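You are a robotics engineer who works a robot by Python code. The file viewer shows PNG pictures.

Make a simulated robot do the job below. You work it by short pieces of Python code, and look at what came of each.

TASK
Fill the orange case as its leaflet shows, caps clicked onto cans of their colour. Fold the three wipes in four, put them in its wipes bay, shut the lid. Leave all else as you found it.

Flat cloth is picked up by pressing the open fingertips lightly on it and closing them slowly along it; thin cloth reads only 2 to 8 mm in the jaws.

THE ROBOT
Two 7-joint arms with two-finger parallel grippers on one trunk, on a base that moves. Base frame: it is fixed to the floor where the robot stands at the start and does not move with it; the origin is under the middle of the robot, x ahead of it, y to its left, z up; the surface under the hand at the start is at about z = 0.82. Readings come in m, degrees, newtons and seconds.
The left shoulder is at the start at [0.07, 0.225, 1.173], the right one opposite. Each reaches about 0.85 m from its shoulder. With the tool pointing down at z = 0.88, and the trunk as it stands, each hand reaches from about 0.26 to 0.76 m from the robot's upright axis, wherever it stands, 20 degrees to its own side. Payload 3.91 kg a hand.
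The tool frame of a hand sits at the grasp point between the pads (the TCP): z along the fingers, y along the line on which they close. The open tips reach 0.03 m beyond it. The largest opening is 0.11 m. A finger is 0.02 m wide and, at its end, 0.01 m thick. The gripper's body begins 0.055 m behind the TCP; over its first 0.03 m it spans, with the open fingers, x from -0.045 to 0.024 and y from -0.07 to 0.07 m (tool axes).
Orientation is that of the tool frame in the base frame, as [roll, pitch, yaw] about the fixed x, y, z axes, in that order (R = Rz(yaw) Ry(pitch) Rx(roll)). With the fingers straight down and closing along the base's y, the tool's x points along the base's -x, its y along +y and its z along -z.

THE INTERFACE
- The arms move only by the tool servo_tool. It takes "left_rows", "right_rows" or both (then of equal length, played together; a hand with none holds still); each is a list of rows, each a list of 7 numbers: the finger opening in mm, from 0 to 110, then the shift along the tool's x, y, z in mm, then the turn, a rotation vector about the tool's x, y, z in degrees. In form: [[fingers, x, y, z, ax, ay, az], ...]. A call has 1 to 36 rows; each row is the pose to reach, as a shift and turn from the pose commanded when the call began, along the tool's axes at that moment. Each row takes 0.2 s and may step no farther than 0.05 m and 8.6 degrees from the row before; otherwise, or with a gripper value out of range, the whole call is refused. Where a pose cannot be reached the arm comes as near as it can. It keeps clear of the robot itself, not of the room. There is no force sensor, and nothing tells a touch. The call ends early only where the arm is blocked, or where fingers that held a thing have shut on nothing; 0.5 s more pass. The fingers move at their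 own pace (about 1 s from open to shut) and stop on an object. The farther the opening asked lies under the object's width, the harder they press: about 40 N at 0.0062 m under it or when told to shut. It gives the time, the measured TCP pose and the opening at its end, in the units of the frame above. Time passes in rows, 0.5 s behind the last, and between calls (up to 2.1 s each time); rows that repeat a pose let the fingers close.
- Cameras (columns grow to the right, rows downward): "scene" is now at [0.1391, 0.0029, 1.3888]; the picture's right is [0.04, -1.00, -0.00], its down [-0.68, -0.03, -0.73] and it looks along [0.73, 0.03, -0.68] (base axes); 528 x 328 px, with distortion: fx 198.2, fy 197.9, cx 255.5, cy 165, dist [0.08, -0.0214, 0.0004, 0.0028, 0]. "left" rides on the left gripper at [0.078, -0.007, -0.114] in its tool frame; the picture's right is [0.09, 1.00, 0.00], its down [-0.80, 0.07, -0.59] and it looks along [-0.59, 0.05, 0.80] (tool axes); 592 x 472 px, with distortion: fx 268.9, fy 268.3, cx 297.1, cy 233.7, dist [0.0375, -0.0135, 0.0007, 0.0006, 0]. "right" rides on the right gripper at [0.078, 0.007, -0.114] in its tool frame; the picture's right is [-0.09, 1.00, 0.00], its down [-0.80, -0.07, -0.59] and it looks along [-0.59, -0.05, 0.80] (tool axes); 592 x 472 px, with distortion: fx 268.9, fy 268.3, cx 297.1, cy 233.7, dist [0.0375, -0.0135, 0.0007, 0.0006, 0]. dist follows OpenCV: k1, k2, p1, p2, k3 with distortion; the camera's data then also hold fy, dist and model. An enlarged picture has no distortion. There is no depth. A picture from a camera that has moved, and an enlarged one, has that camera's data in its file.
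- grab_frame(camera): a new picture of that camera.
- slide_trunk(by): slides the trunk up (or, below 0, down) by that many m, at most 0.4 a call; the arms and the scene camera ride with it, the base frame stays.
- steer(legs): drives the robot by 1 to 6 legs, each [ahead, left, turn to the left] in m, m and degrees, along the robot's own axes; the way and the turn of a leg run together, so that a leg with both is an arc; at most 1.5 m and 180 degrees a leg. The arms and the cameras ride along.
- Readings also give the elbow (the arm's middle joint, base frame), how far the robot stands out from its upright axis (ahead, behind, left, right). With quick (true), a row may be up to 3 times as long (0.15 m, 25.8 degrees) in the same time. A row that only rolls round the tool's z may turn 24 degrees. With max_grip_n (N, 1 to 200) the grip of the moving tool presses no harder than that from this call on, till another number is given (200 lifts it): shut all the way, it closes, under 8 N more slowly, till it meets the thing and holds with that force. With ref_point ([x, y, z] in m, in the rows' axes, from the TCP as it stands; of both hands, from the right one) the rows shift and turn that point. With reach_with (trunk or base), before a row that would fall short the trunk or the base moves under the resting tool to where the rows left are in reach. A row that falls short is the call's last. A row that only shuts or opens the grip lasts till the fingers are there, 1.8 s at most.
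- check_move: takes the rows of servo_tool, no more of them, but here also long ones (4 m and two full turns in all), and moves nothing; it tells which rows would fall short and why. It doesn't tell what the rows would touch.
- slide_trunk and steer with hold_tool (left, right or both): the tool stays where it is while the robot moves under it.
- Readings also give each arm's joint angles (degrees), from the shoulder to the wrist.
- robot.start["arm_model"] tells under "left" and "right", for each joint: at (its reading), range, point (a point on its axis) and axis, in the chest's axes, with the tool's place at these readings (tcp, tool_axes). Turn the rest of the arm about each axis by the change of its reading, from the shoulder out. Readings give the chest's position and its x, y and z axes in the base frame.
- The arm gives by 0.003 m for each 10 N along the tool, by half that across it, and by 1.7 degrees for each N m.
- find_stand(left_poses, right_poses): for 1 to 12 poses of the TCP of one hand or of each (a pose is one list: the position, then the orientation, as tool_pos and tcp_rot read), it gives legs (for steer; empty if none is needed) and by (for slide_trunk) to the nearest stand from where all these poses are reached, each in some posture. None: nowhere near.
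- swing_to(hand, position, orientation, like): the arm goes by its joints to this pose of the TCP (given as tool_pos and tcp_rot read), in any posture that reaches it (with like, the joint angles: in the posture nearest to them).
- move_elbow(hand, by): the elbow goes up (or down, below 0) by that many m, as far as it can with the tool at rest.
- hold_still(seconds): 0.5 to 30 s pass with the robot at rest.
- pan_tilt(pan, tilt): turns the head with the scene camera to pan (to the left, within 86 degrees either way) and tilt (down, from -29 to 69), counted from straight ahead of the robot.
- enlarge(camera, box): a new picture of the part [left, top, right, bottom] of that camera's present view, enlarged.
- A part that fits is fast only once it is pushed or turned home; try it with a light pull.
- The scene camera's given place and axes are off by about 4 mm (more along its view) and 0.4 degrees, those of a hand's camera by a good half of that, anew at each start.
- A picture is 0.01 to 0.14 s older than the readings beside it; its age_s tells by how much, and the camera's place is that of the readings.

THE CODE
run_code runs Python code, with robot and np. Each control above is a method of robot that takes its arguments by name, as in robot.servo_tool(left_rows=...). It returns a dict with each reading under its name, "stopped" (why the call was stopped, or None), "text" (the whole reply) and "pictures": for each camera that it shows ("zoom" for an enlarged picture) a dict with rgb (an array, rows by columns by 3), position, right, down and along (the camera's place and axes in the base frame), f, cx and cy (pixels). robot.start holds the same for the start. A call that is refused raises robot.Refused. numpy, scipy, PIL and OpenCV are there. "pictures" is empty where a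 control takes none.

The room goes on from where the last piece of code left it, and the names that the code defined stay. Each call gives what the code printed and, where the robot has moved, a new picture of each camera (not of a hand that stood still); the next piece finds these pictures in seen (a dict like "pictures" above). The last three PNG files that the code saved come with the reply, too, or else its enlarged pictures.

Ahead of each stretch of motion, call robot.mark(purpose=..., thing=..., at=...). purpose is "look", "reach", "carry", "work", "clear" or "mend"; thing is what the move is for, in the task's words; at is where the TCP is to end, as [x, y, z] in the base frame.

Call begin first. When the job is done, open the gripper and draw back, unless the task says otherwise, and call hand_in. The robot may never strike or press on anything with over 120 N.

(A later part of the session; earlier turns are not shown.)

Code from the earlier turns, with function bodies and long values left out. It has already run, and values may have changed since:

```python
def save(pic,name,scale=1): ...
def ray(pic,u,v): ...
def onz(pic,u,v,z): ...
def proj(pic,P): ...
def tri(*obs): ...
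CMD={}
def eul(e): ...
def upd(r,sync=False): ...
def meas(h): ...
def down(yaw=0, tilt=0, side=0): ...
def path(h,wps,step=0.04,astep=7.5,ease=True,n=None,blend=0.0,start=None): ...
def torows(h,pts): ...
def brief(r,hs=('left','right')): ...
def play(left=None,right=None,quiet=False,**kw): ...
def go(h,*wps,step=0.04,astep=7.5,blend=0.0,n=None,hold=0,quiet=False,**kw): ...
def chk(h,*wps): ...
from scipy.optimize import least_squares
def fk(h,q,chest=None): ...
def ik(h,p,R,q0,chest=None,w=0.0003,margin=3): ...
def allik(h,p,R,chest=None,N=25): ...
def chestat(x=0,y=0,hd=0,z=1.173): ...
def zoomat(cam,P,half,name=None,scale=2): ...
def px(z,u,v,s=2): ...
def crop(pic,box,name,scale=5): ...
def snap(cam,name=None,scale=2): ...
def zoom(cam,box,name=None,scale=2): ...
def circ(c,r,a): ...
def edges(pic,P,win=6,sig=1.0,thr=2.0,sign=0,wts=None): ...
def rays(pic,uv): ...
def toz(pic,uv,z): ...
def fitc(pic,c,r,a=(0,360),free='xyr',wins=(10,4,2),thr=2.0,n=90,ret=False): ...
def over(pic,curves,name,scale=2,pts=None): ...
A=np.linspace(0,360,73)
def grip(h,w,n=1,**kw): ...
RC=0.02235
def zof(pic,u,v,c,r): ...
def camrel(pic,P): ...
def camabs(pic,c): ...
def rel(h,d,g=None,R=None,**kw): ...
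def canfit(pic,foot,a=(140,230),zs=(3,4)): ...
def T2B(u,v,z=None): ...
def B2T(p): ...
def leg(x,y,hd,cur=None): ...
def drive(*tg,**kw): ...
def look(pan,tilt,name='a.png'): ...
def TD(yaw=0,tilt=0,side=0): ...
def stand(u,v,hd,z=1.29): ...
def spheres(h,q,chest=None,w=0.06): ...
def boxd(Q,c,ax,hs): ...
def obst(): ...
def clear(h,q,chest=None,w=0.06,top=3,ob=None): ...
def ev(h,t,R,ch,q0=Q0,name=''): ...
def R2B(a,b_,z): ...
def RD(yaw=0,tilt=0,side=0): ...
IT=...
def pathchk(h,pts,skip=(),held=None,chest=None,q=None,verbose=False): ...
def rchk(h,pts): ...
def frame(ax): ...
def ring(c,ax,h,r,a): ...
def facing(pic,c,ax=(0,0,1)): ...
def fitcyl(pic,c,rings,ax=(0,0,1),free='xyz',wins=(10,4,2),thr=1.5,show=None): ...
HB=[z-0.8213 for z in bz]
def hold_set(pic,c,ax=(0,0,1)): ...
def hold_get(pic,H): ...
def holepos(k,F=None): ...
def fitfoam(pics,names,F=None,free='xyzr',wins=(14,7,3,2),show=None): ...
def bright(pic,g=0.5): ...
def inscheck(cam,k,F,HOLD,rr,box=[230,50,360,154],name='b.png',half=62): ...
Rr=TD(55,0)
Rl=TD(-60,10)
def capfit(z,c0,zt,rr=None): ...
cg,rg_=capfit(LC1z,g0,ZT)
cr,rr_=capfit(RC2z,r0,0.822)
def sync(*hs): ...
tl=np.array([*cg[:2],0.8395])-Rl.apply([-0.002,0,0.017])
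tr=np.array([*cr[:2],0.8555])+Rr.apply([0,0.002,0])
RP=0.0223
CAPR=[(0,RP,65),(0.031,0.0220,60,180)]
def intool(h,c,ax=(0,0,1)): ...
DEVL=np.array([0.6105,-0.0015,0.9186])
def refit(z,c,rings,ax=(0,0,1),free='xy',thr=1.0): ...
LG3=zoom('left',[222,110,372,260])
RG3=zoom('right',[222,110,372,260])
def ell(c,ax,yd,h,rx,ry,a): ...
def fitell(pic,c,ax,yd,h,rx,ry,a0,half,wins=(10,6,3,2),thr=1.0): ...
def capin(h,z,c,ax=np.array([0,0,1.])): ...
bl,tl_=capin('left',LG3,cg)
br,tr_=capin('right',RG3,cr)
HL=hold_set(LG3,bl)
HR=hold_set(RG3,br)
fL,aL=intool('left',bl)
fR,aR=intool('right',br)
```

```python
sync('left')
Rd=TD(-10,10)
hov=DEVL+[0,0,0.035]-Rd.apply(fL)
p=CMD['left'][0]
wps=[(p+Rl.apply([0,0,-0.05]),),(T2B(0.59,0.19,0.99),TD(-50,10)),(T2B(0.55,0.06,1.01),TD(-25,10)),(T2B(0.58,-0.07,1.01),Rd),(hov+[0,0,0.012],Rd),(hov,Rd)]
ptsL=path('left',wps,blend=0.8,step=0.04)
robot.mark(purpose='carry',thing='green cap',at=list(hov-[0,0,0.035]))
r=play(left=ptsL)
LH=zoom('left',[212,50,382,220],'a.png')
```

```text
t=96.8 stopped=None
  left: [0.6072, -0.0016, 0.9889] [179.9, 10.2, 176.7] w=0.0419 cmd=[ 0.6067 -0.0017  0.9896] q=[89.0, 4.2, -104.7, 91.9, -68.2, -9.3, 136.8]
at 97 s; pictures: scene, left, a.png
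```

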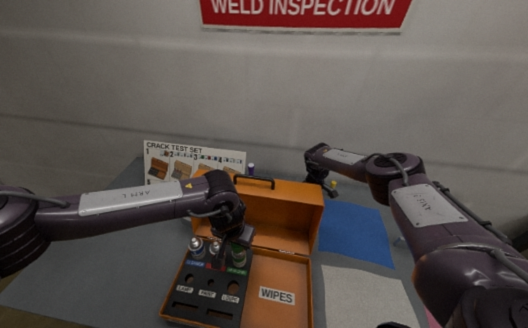

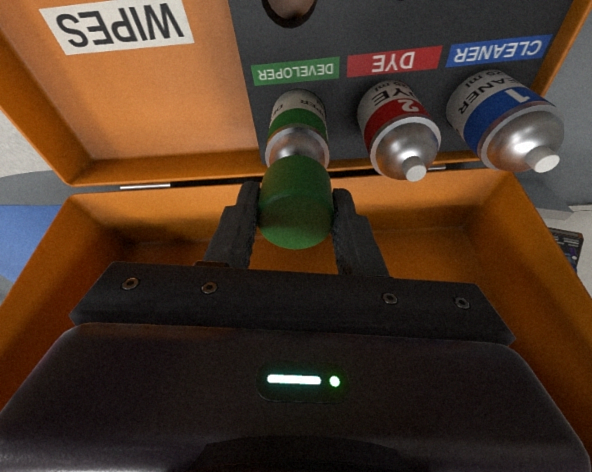

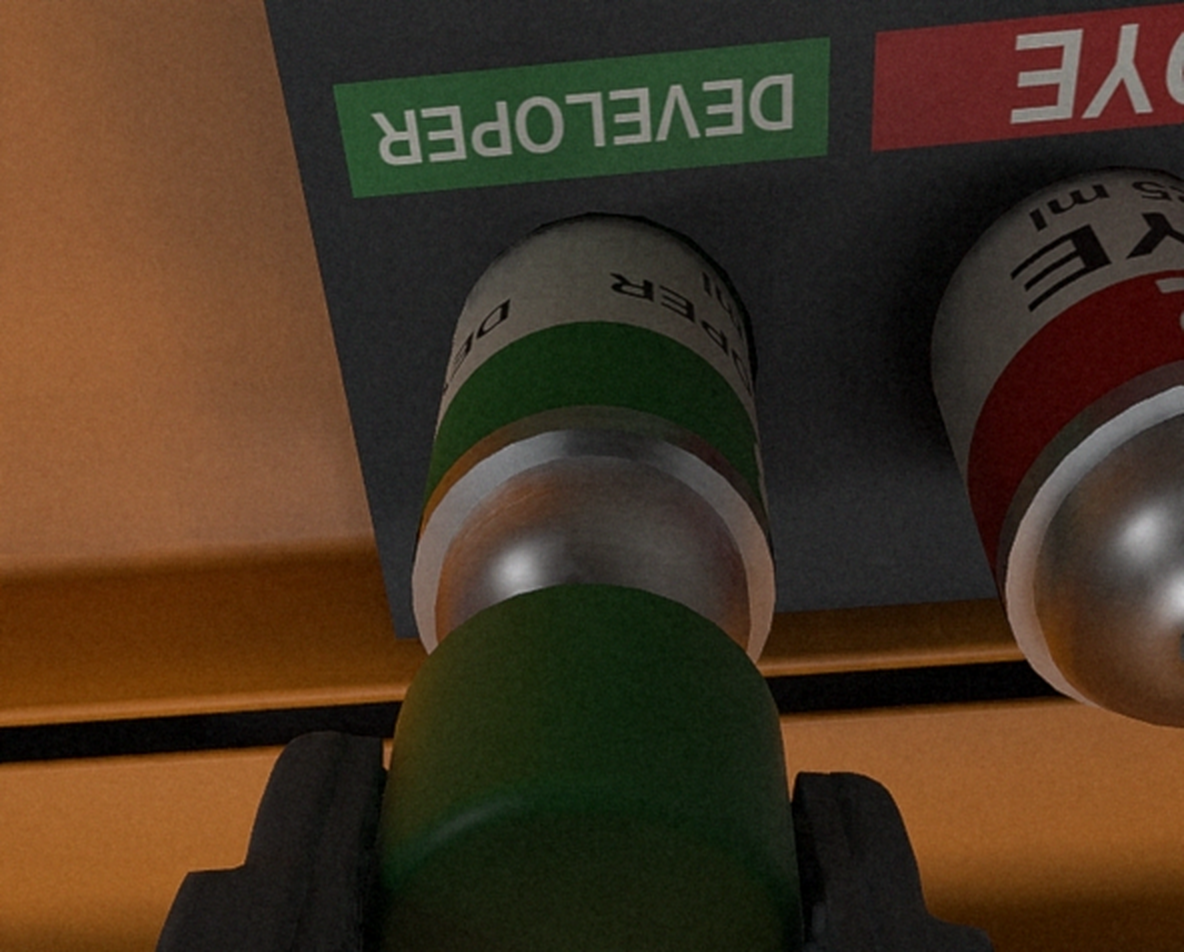

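```python
def capcheck(h,H,can0,zfloor,box=[212,70,382,240],name='a.png'):
    z=zoom(h,box);zb=bright(z,0.7)
    f=refit(z,[*can0[:2],zfloor],[(HB[3],RC,55),(HB[4],RC,55),(HB[5],RC,100)],free='xy')
    f2=refit(z,f[0],[(HB[3],RC,55),(HB[5],RC,110)],free='xyz')
    c,ax=hold_get(z,H);yd=meas(h)[1].apply([0,1,0])
    b_=fitell(zb,c,ax,yd,0,RP,0.0212,180,60,wins=(6,3,2))
    sh=f[0]+[0,0,HB[5]]
    over(zb,[circ(sh,RC,A),ell(c,ax,yd,0,RP,0.0212,A)],name)
    print('can',f[0],f[2:],'free z',f2[0],'\ncap',c,ax,'seen',b_,'\nd',sh-c,sh-b_[0]);return sh-b_[0],f[0]
d,canG=capcheck('left',HL,DEVL,0.8255)
```

```text
can [ 0.6124 -0.0015  0.8255] (179, 179, 0.076) free z [ 0.6121 -0.0015  0.8263] 
cap [ 0.6119 -0.0015  0.9529] [-0.003  -0.0046  1.    ] seen (array([ 0.6119, -0.0015,  0.9529]), np.float64(0.0211), 69, 0.03) 
d [ 0.0005  0.     -0.0343] [ 0.0005  0.0001 -0.0343]
at 97 s; pictures: a.png
```

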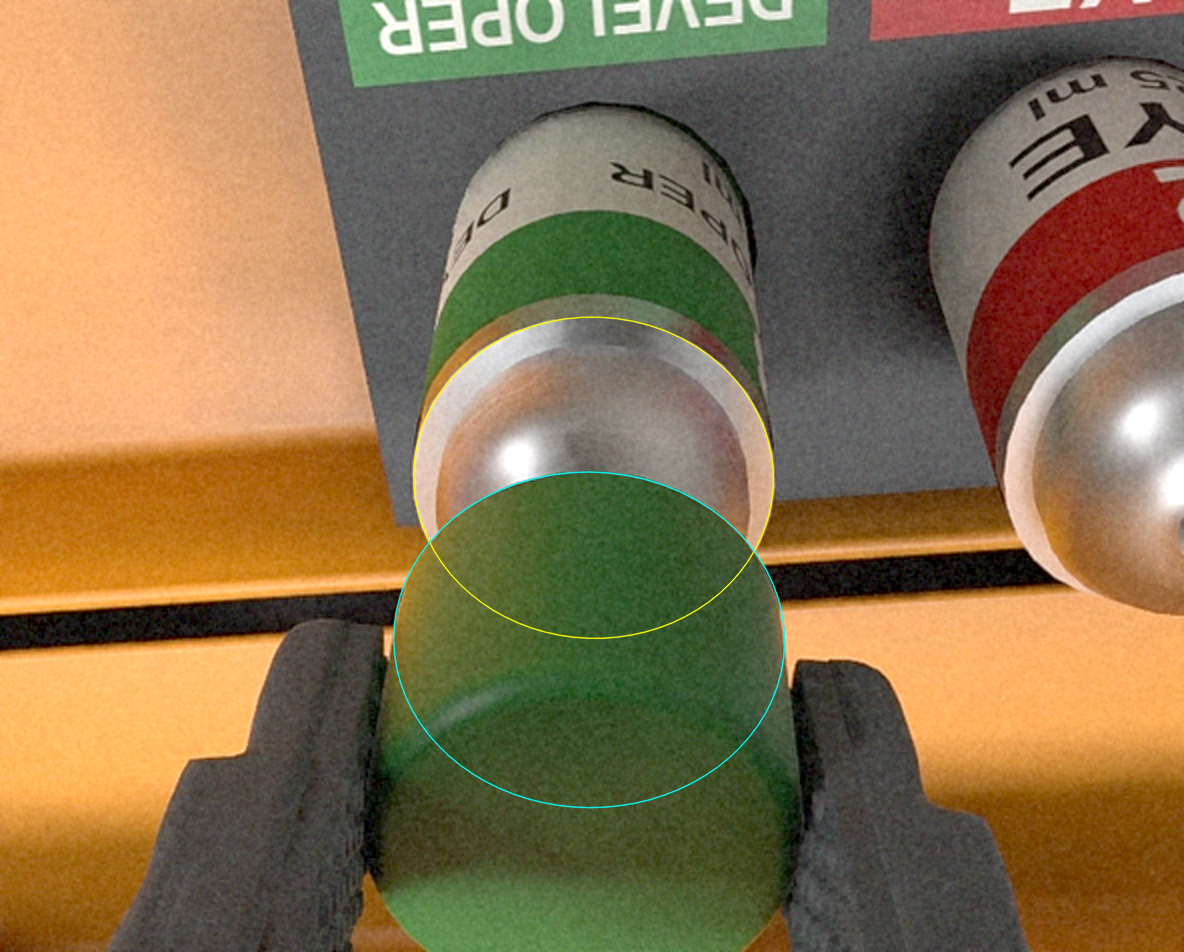

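```python
e0=meas('left')[0]-CMD['left'][0]
r=rel('left',[0.0005,0,-0.028],step=0.008)
print('lag',meas('left')[0]-CMD['left'][0]-e0)
d,canG=capcheck('left',HL,canG,0.8255,box=[222,100,372,250])
```

```text
t=98.4 stopped=None
  left: [0.6077, -0.0024, 0.9611] [179.8, 10.3, 176.8] w=0.0442 cmd=[ 0.6072 -0.0017  0.9616] q=[86.1, 3.2, -106.8, 89.4, -65.7, -11.5, 135.1]
lag [ 0.     -0.0008  0.0002]
can [ 0.6126 -0.0012  0.8255] (173, 173, 0.091) free z [ 0.6127 -0.0012  0.8253] 
cap [ 0.6124 -0.0023  0.9253] [-0.004 -0.007  1.   ] seen (array([ 0.6124, -0.0023,  0.9253]), np.float64(0.0224), 67, 0.04) 
d [ 0.0002  0.0011 -0.0067] [ 0.0002  0.0011 -0.0067]
at 98 s; pictures: scene, left, a.png
```

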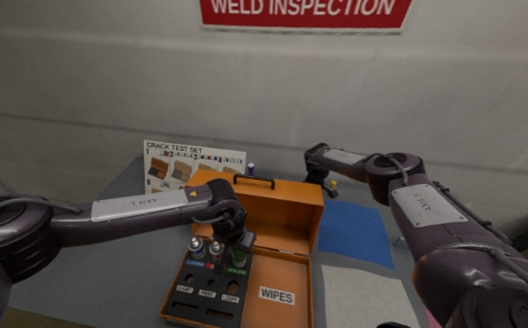

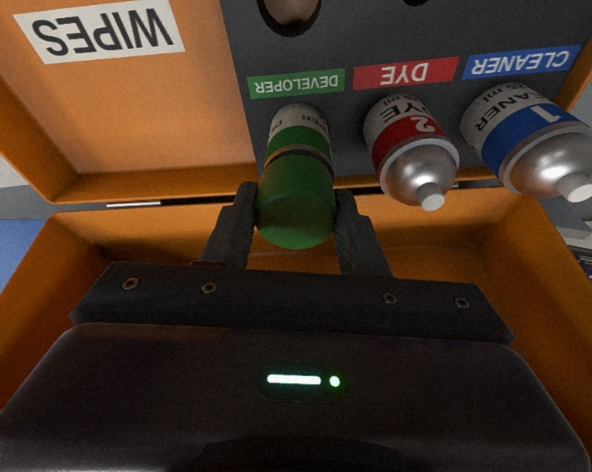

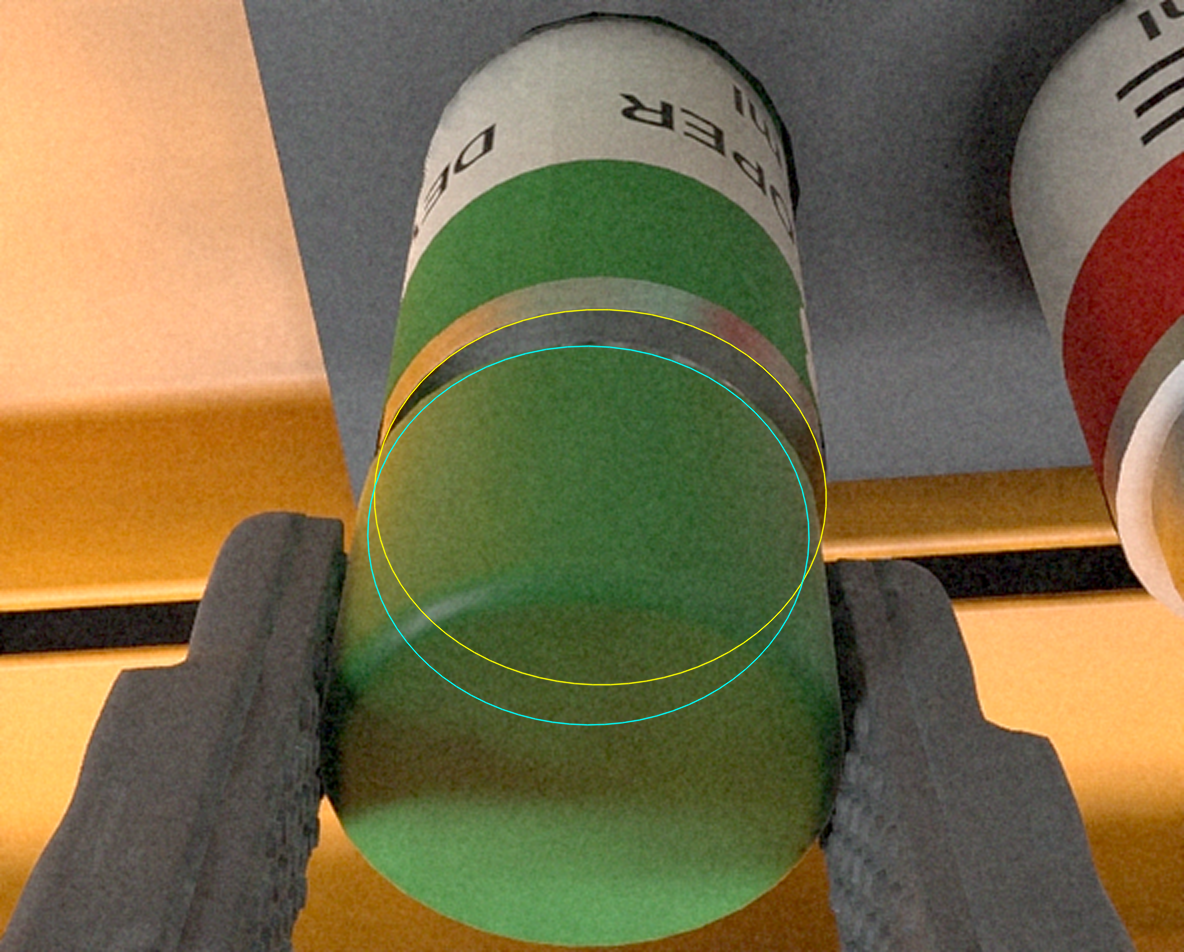

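```python
robot.mark(purpose='work',thing='green cap',at=list(CMD['left'][0]-[0,0,0.007]))
e0=meas('left')[0]-CMD['left'][0]
r=rel('left',[0.0002,0.0009,-0.009],step=0.003,max_grip_n=25)
print('lag',meas('left')[0]-CMD['left'][0]-e0)
d,canG=capcheck('left',HL,canG,0.8255,box=[222,100,372,250])
```

```text
t=99.5 stopped=None
  left: [0.6076, -0.0018, 0.9571] [179.8, 10.3, 176.8] w=0.0439 cmd=[ 0.6074 -0.0008  0.9526] q=[85.6, 3.1, -107.1, 88.7, -65.3, -11.6, 134.4]
lag [-0.0003 -0.0003  0.005 ]
can [ 0.6128 -0.0016  0.8255] (167, 167, 0.055) free z [ 0.6123 -0.0016  0.8264] 
cap [ 0.6124 -0.0017  0.9211] [-0.0035 -0.0062  1.    ] seen (array([ 0.6113, -0.0016,  0.9211]), np.float64(0.0222), 70, 0.03) 
d [ 0.0004  0.0001 -0.0025] [ 0.0015  0.     -0.0025]
at 100 s; pictures: scene, left, a.png
```

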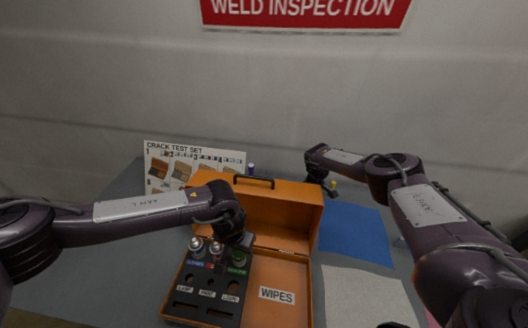

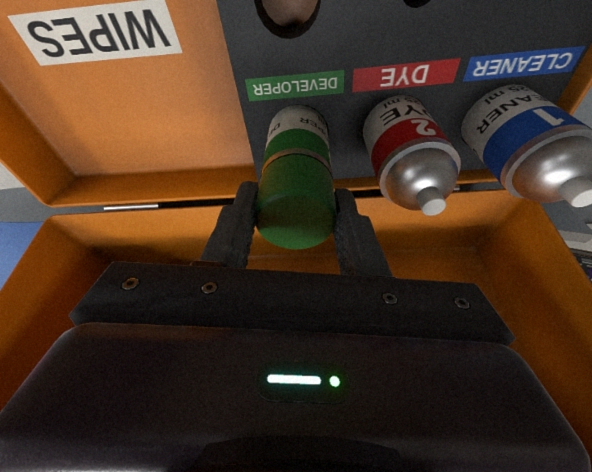

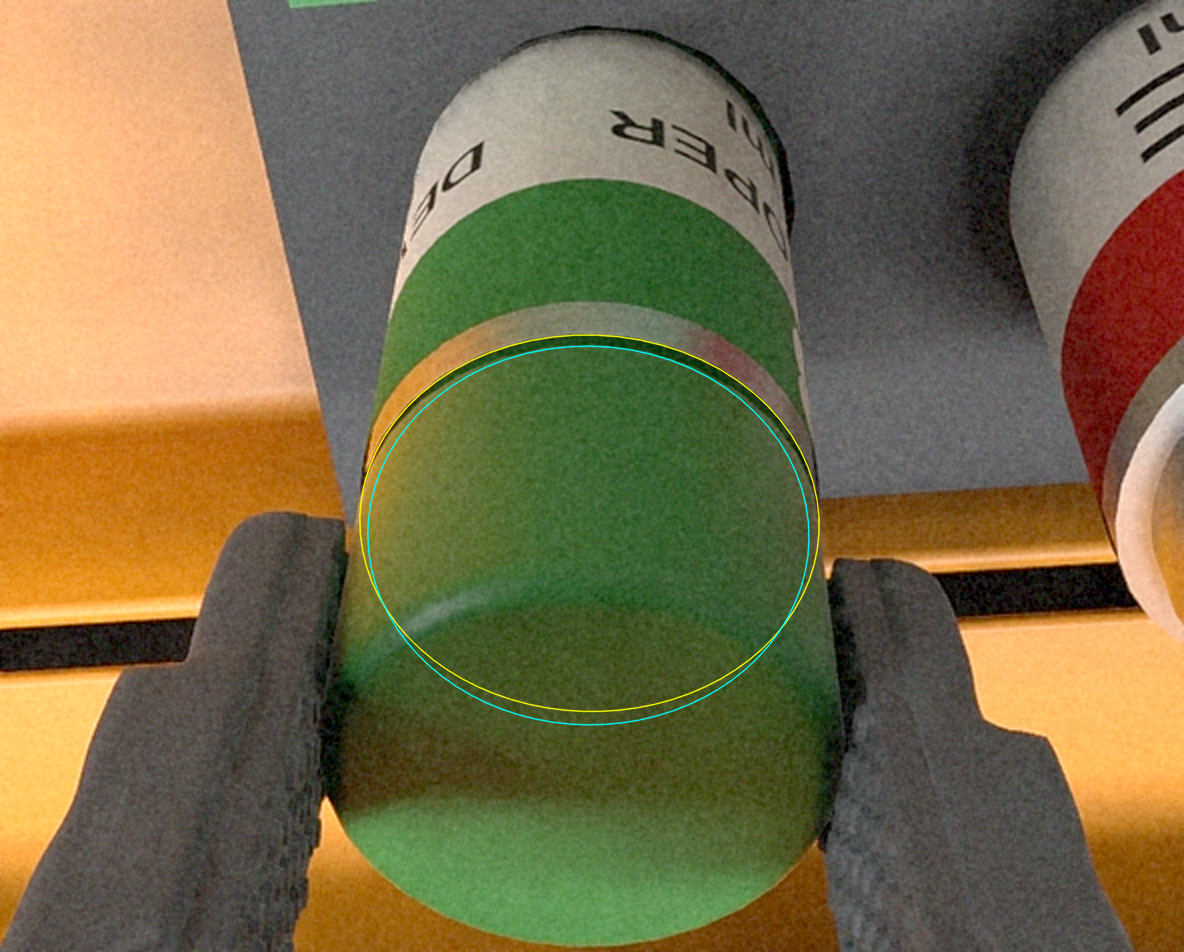

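```python
r=rel('left',[0,0,-0.006],step=0.002,max_grip_n=38)
print('lag',meas('left')[0]-CMD['left'][0]-e0)
d,canG=capcheck('left',HL,canG,0.8255,box=[222,100,372,250])
```

```text
t=100.4 stopped=None
  left: [0.6074, -0.0017, 0.9563] [-180.0, 10.2, 176.8] w=0.0437 cmd=[ 0.6074 -0.0008  0.9466] q=[85.3, 3.0, -107.1, 88.2, -65.2, -11.4, 134.0]
lag [-0.0005 -0.0002  0.0102]
can [ 0.6132 -0.0016  0.8255] (172, 172, 0.08) free z [ 0.6127 -0.0016  0.8264] 
cap [ 0.6123 -0.0016  0.9204] [-0.0022 -0.0043  1.    ] seen (array([ 0.6121, -0.0016,  0.9204]), np.float64(0.0223), 69, 0.05) 
d [ 0.0009  0.     -0.0018] [ 0.0011  0.     -0.0018]
at 100 s; pictures: scene, a.png
```

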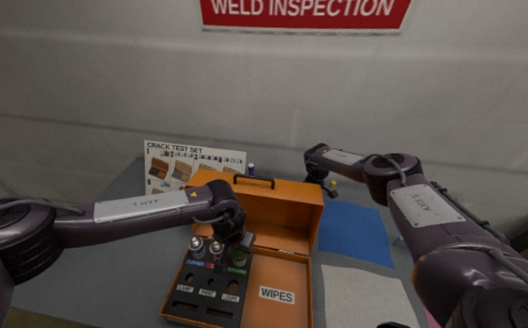

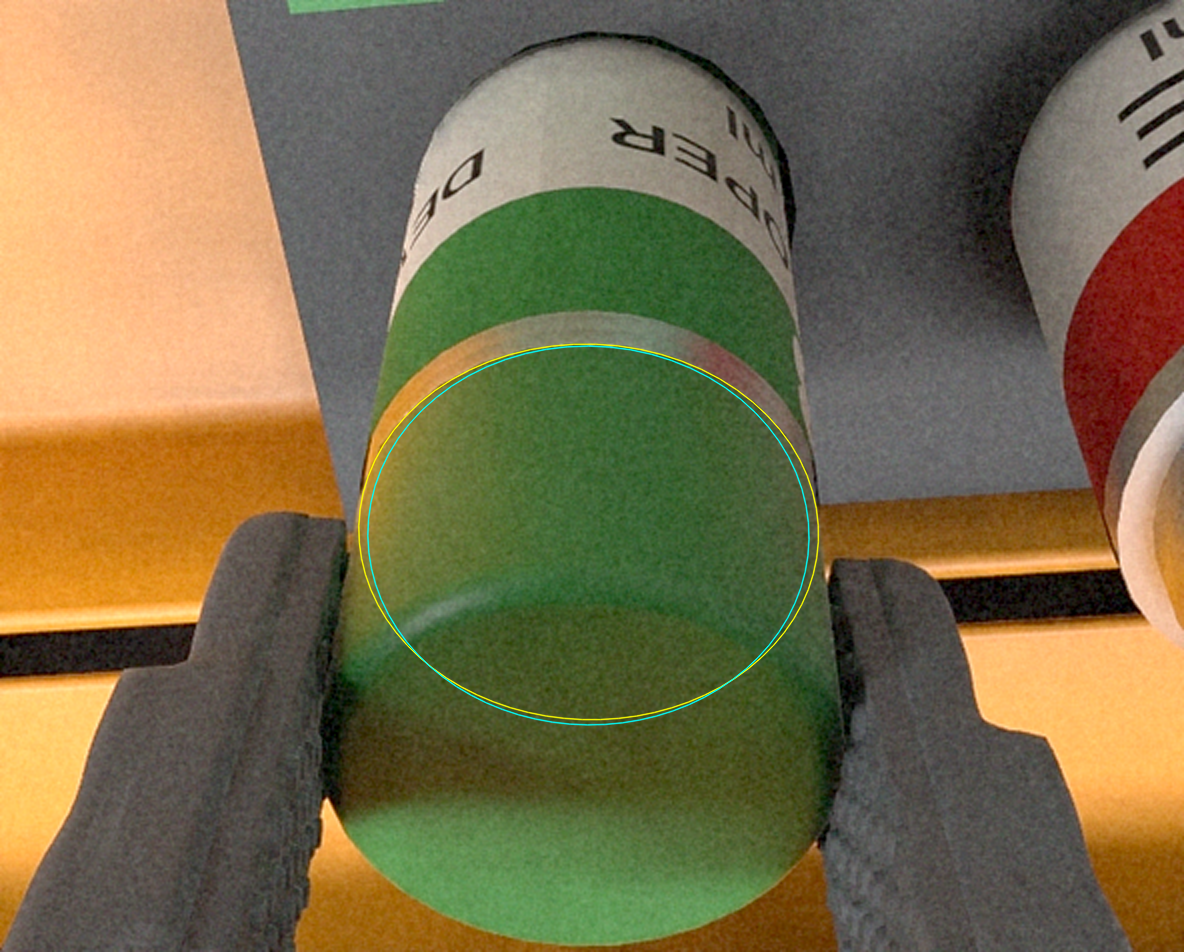

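```python
r=rel('left',[0,0,0.0102+0.006],step=0.006,max_grip_n=25)
print('lag',meas('left')[0]-CMD['left'][0]-e0)
d,_=capcheck('left',HL,canG,0.8255+0.006,box=[222,100,372,250])
```

```text
t=101.5 stopped=None
  left: [0.6082, -0.001, 0.9618] [179.9, 9.9, 176.8] w=0.0439 cmd=[ 0.6074 -0.0008  0.9628] q=[85.8, 3.4, -106.3, 89.0, -66.3, -11.1, 134.5]
lag [ 0.0003  0.0005 -0.0005]
can [ 0.6131 -0.001   0.8315] (172, 172, 0.09) free z [ 0.612  -0.001   0.8337] 
cap [ 0.6126 -0.0011  0.9257] [ 0.0036 -0.0049  1.    ] seen (array([ 0.6124, -0.001 ,  0.9257]), np.float64(0.0222), 70, 0.05) 
d [ 0.0005  0.     -0.0011] [ 0.0007 -0.     -0.0011]
at 102 s; pictures: scene, left, a.png
```

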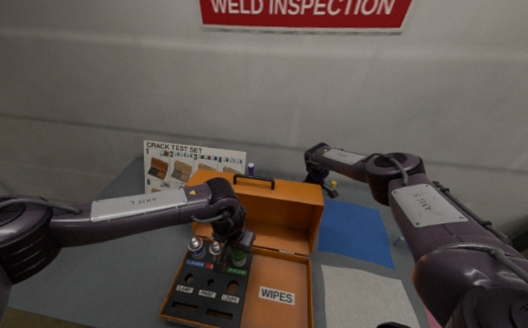

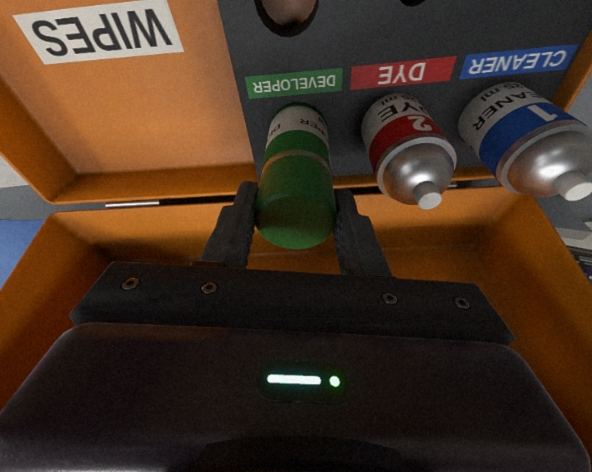

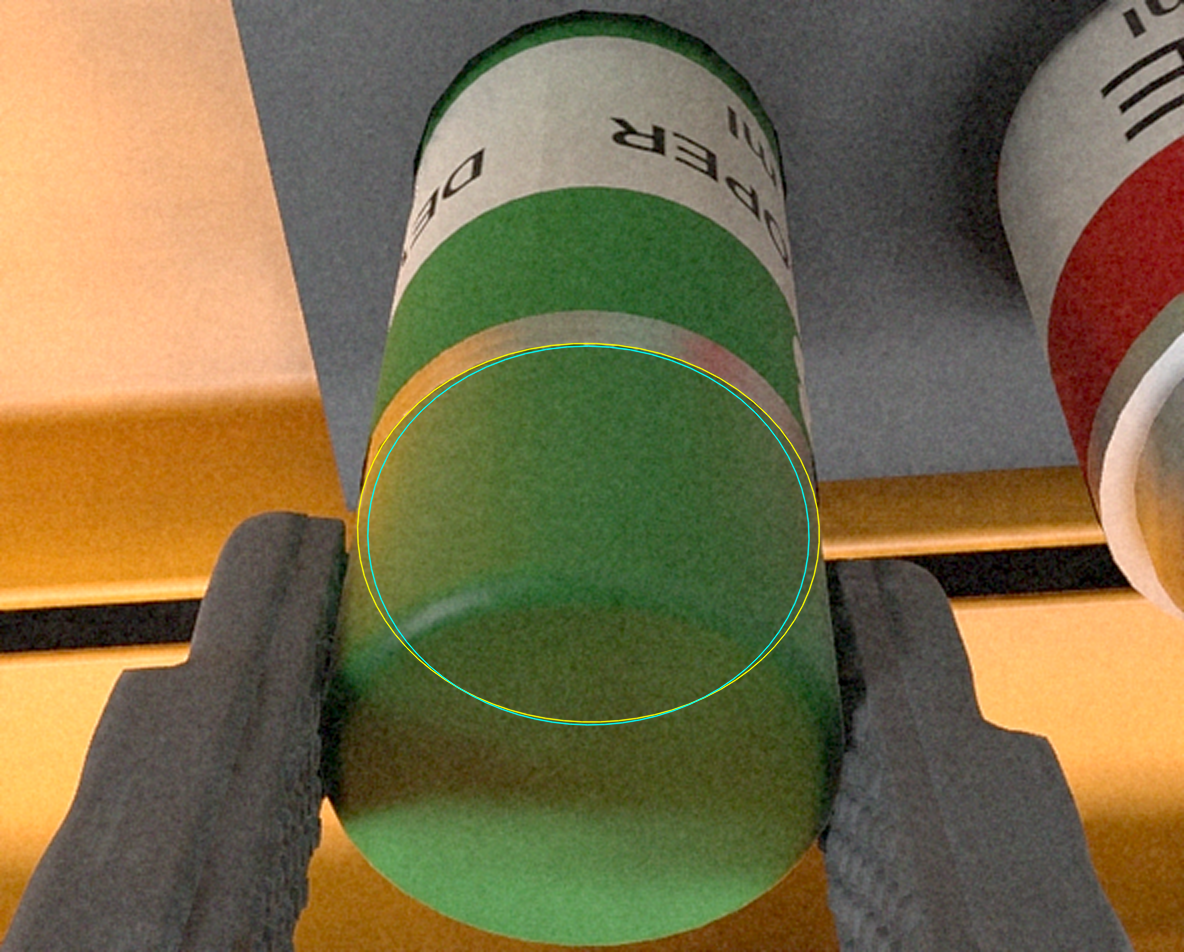

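```python
r=rel('left',[0,0,-0.0065],n=2,quiet=True)
robot.mark(purpose='clear',thing='green cap',at=list(T2B(0.47,0.27,1.02)))
r=grip('left',56,quiet=True)
IT['greencan']=(0.608,-0.073,0.023,0.952)
p,R=CMD['left'];sync('right')
ptsL=path('left',[(p+[0,0,0.05],None,58),(T2B(0.54,0.0,1.02),TD(-12,10),62),(T2B(0.47,0.27,1.02),TD(-10,5),70)],blend=0.8)
Rd=TD(55,0);DYER=np.array([0.6011,0.0695,0.9194])
hov=DYER+[0,0,0.035]-Rd.apply(fR)
p=CMD['right'][0]
wps=[(p+[0,0,0.06],),(T2B(0.86,-0.41,0.96),Rd),(T2B(0.72,-0.46,0.975),TD(50,0)),(T2B(0.595,-0.41,0.975),TD(50,0)),(T2B(0.555,-0.27,0.99),Rd),(T2B(0.535,-0.09,1.015),Rd),(T2B(0.58,-0.005,1.015),Rd),(hov+[0,0,0.012],Rd),(hov,Rd)]
ptsR=path('right',wps,blend=0.8,step=0.045)
pathchk('left',ptsL[2:]);q=pathchk('right',ptsR,held=[(fR+aR*0.016,0.024)])
t=robot.check_move(right_rows=torows('right',ptsR))['text']+robot.check_move(left_rows=torows('left',ptsL))['text'];print(t)
```

```text
n 10 short 0.0 q_end [  98.   57. -111.  100.  -70.    2.   92.] [(0.032, 'greencan', 'finger', 0), (0.035, 'redcan', 'finger', 0), (0.054, 'bluecan', 'finger', 1), (0.075, 'lidtop', 'body', 0), (0.114, 'handle', 'body', 0)]
n 22 short 0.0 q_end [  88.   14. -103.   86.  -77.   -1.  138.] [(0.0, 'redcan', 'held', 21), (0.011, 'lidtop', 'body', 21), (0.027, 'greencan', 'held', 21), (0.032, 'bluecan', 'held', 21), (0.039, 'lidback', 'body', 2)]
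right hand would fall short: row 18, 19, 20, 21, 22 (row 18: the arm would meet the other arm; short by 0.039 m and 0.0 degrees; the last pose is in reach with the trunk moved by -0.3 m; with reach_with the robot looks for a place from which the rows are in reach)every row is in reach
at 103 s; pictures: scene, left
```

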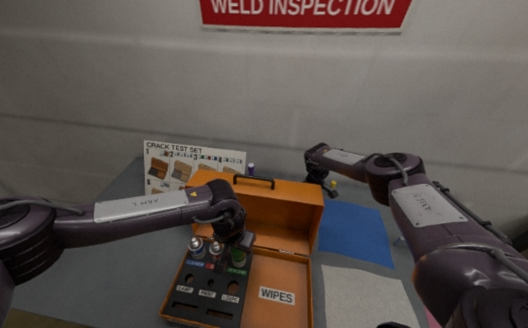

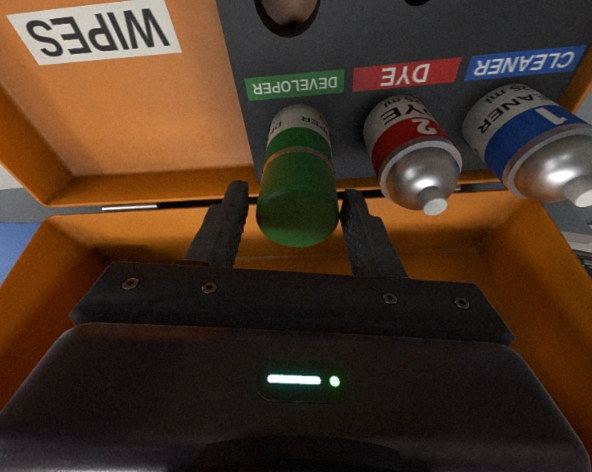

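```python
Rd=TD(33,0)
hov=DYER+[0,0,0.033]-Rd.apply(fR)
wps=[(p+[0,0,0.06],),(T2B(0.86,-0.41,0.96),TD(50,0)),(T2B(0.72,-0.46,0.975),TD(42,0)),(T2B(0.595,-0.41,0.975),TD(42,0)),(T2B(0.555,-0.27,0.99),TD(42,0)),(T2B(0.535,-0.09,1.012),TD(40,0)),(T2B(0.575,-0.005,1.008),Rd),(hov+[0,0,0.008],Rd),(hov,Rd)]
ptsR=path('right',wps,blend=0.8,step=0.045)
q=pathchk('right',ptsR,held=[(fR+aR*0.016,0.024)])
robot.mark(purpose='carry',thing='red cap',at=list(hov-[0,0,0.033]))
r=play(left=ptsL,right=ptsR,max_grip_n=10)
d,canR=capcheck('right',HR,DYER,0.8263)
```

```text
n 22 short 0.0 q_end [  87.   14. -101.   86.  -78.   -2.  159.] [(-0.002, 'redcan', 'held', 21), (0.018, 'lidtop', 'body', 21), (0.022, 'greencan', 'finger', 21), (0.027, 'bluecan', 'finger', 21), (0.04, 'lidback', 'body', 2)]
t=108.7 stopped=None
  left: [0.4347, 0.3233, 1.0182] [180.0, 5.0, 177.1] w=0.0699 cmd=[0.4347 0.3238 1.02  ] q=[100.0, 57.2, -112.9, 101.5, -69.7, 1.9, 93.9]
  right: [0.597, 0.0702, 0.9891] [-180.0, -0.2, -140.0] w=0.0437 cmd=[0.5996 0.0703 0.9879] q=[93.1, 12.9, -109.2, 89.1, -71.4, 3.3, 163.2]
can [0.6006 0.0682 0.8263] (150, 152, 0.121) free z [0.6004 0.0682 0.8274] 
cap [0.5982 0.0692 0.9536] [ 0.0047 -0.0029  1.    ] seen (array([0.5981, 0.0693, 0.9536]), np.float64(0.0223), 70, 0.05) 
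d [ 0.0024 -0.001  -0.0342] [ 0.0025 -0.001  -0.0342]
at 109 s; pictures: scene, right, left, a.png
```

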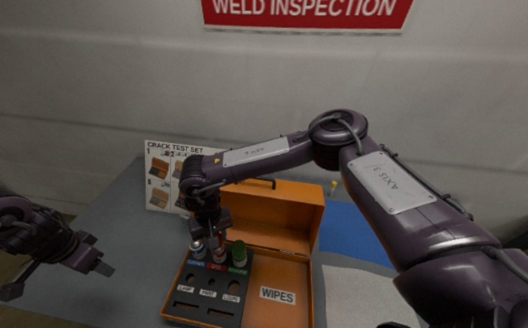

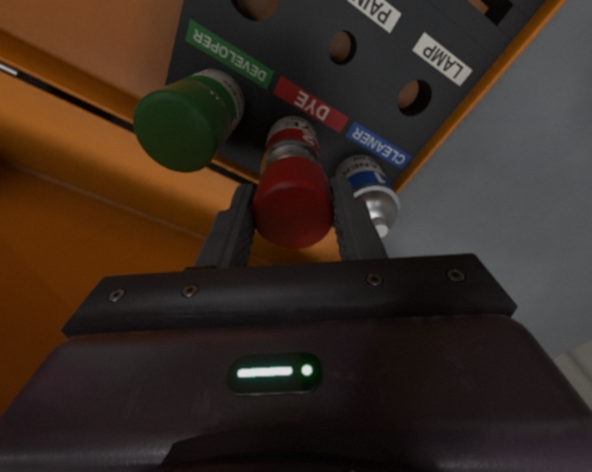

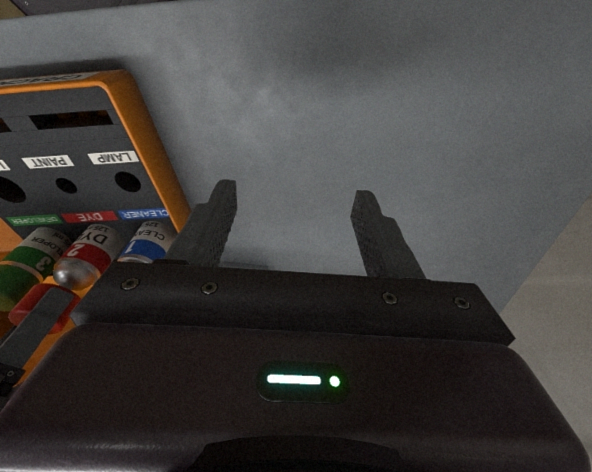

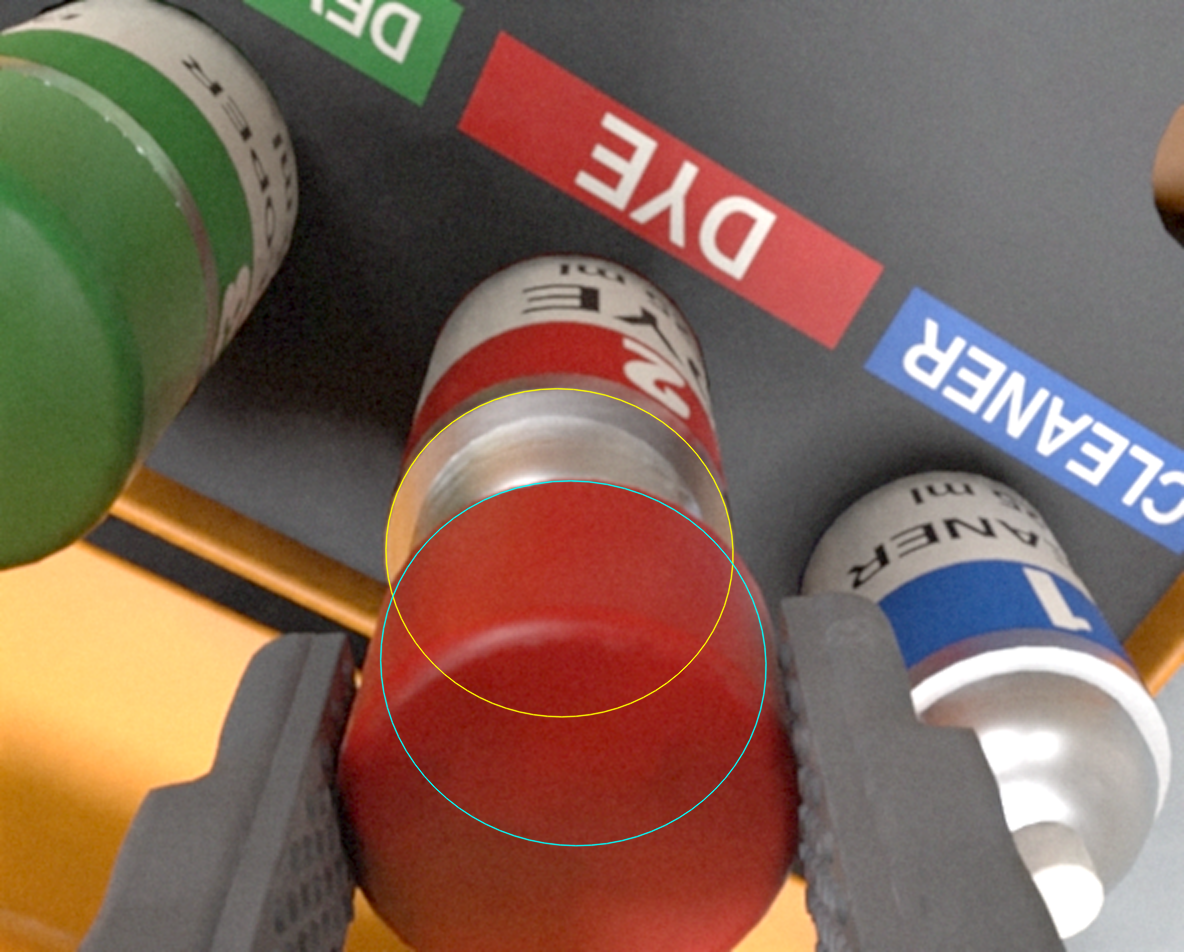

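```python
p=CMD['right'][0]+[d[0]*0.8,d[1]*0.8,0]
r=go('right',(p+[0,0,-0.006],),(p+[0,0,-0.026],),step=0.008)
d,canR=capcheck('right',HR,canR,0.8263,box=[222,100,372,250])
```

```text
t=110.9 stopped=None
  right: [0.6015, 0.0689, 0.9617] [-180.0, -0.3, -140.0] w=0.0437 cmd=[0.6016 0.0695 0.9619] q=[90.2, 12.5, -110.9, 86.5, -69.2, 1.4, 161.2]
can [0.6008 0.0682 0.8263] (157, 157, 0.103) free z [0.6009 0.0682 0.8265] 
cap [0.6027 0.0678 0.9263] [ 0.0052 -0.0016  1.    ] seen (array([0.6026, 0.0678, 0.9263]), np.float64(0.0224), 65, 0.05) 
d [-0.0019  0.0004 -0.0069] [-0.0018  0.0004 -0.0069]
at 111 s; pictures: scene, right, a.png
```

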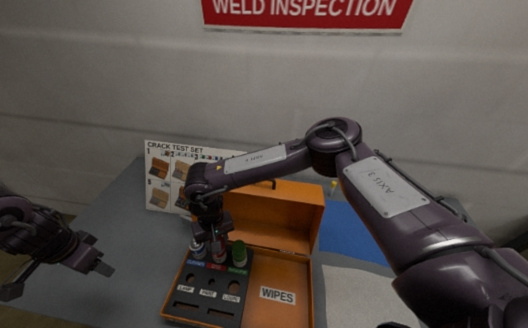

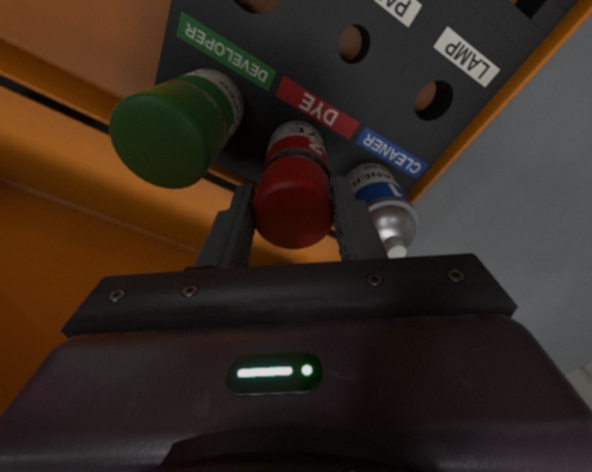

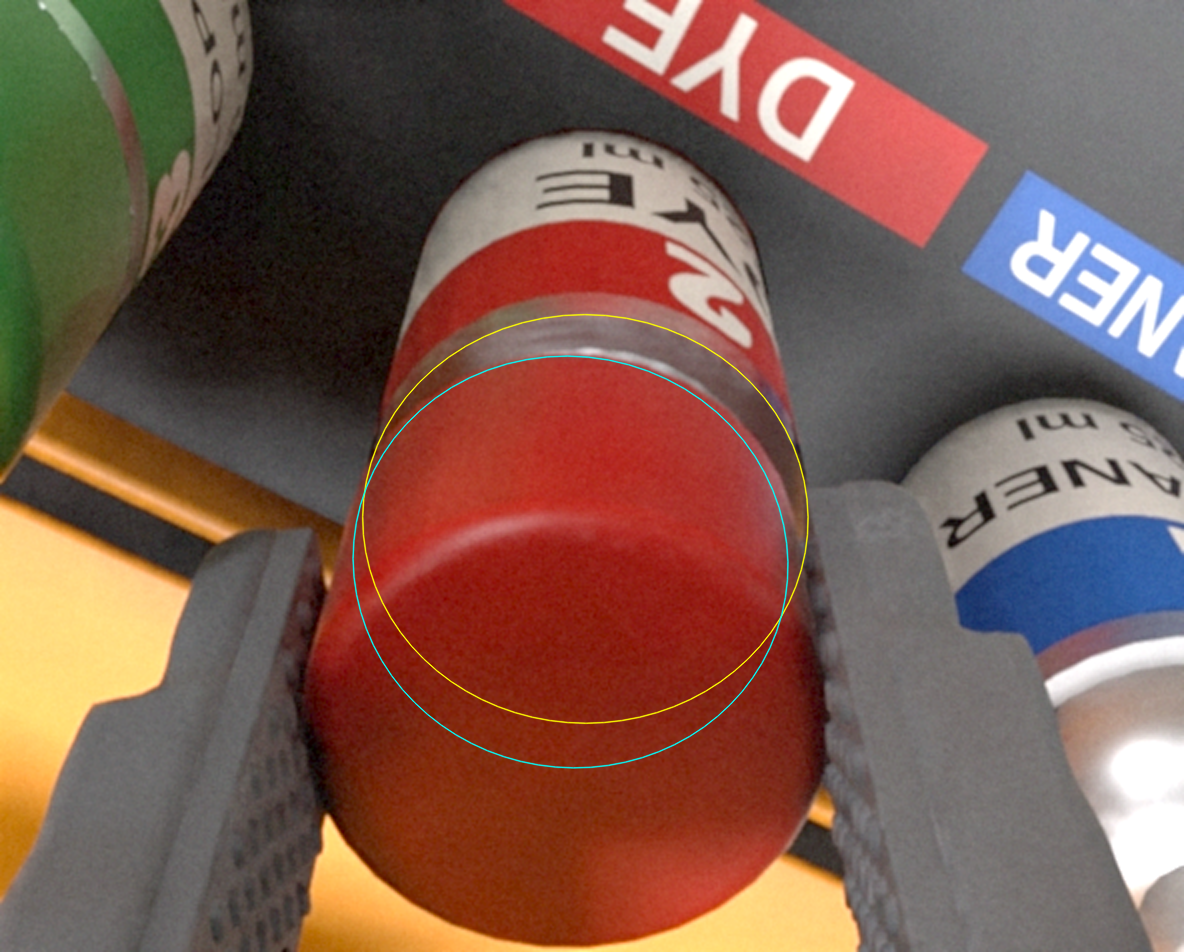

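```python
robot.mark(purpose='work',thing='red cap',at=list(CMD['right'][0]-[0,0,0.006]))
def presscap(h,H,can,zf,d,k=0.9):
    e0=meas(h)[0]-CMD[h][0]
    p=CMD[h][0]+[d[0]*k,d[1]*k,0];seat=d[2]+0.0016
    r=go(h,(p+[0,0,-0.001],),(p+[0,0,seat-0.0105],),step=0.0025,max_grip_n=36)
    lag=meas(h)[0]-CMD[h][0]-e0;print('lag',lag)
    d,can=capcheck(h,H,can,zf,box=[222,100,372,250],name='a.png')
    return lag,can
lag,canR=presscap('right',HR,canR,0.8263,d)
```

```text
t=112.9 stopped=None
  right: [0.599, 0.0696, 0.9567] [-179.8, -0.2, -140.0] w=0.0435 cmd=[0.5999 0.0698 0.9461] q=[89.3, 11.6, -111.0, 84.9, -69.1, 1.2, 160.6]
lag [-0.0009  0.0003  0.0108]
can [0.6007 0.0688 0.8263] (151, 151, 0.089) free z [0.6004 0.0686 0.8275] 
cap [0.6003 0.0685 0.9212] [0.0023 0.0007 1.    ] seen (array([0.6001, 0.0684, 0.9212]), np.float64(0.0223), 67, 0.05) 
d [ 0.0004  0.0002 -0.0018] [ 0.0005  0.0003 -0.0018]
at 113 s; pictures: scene, right, a.png
```

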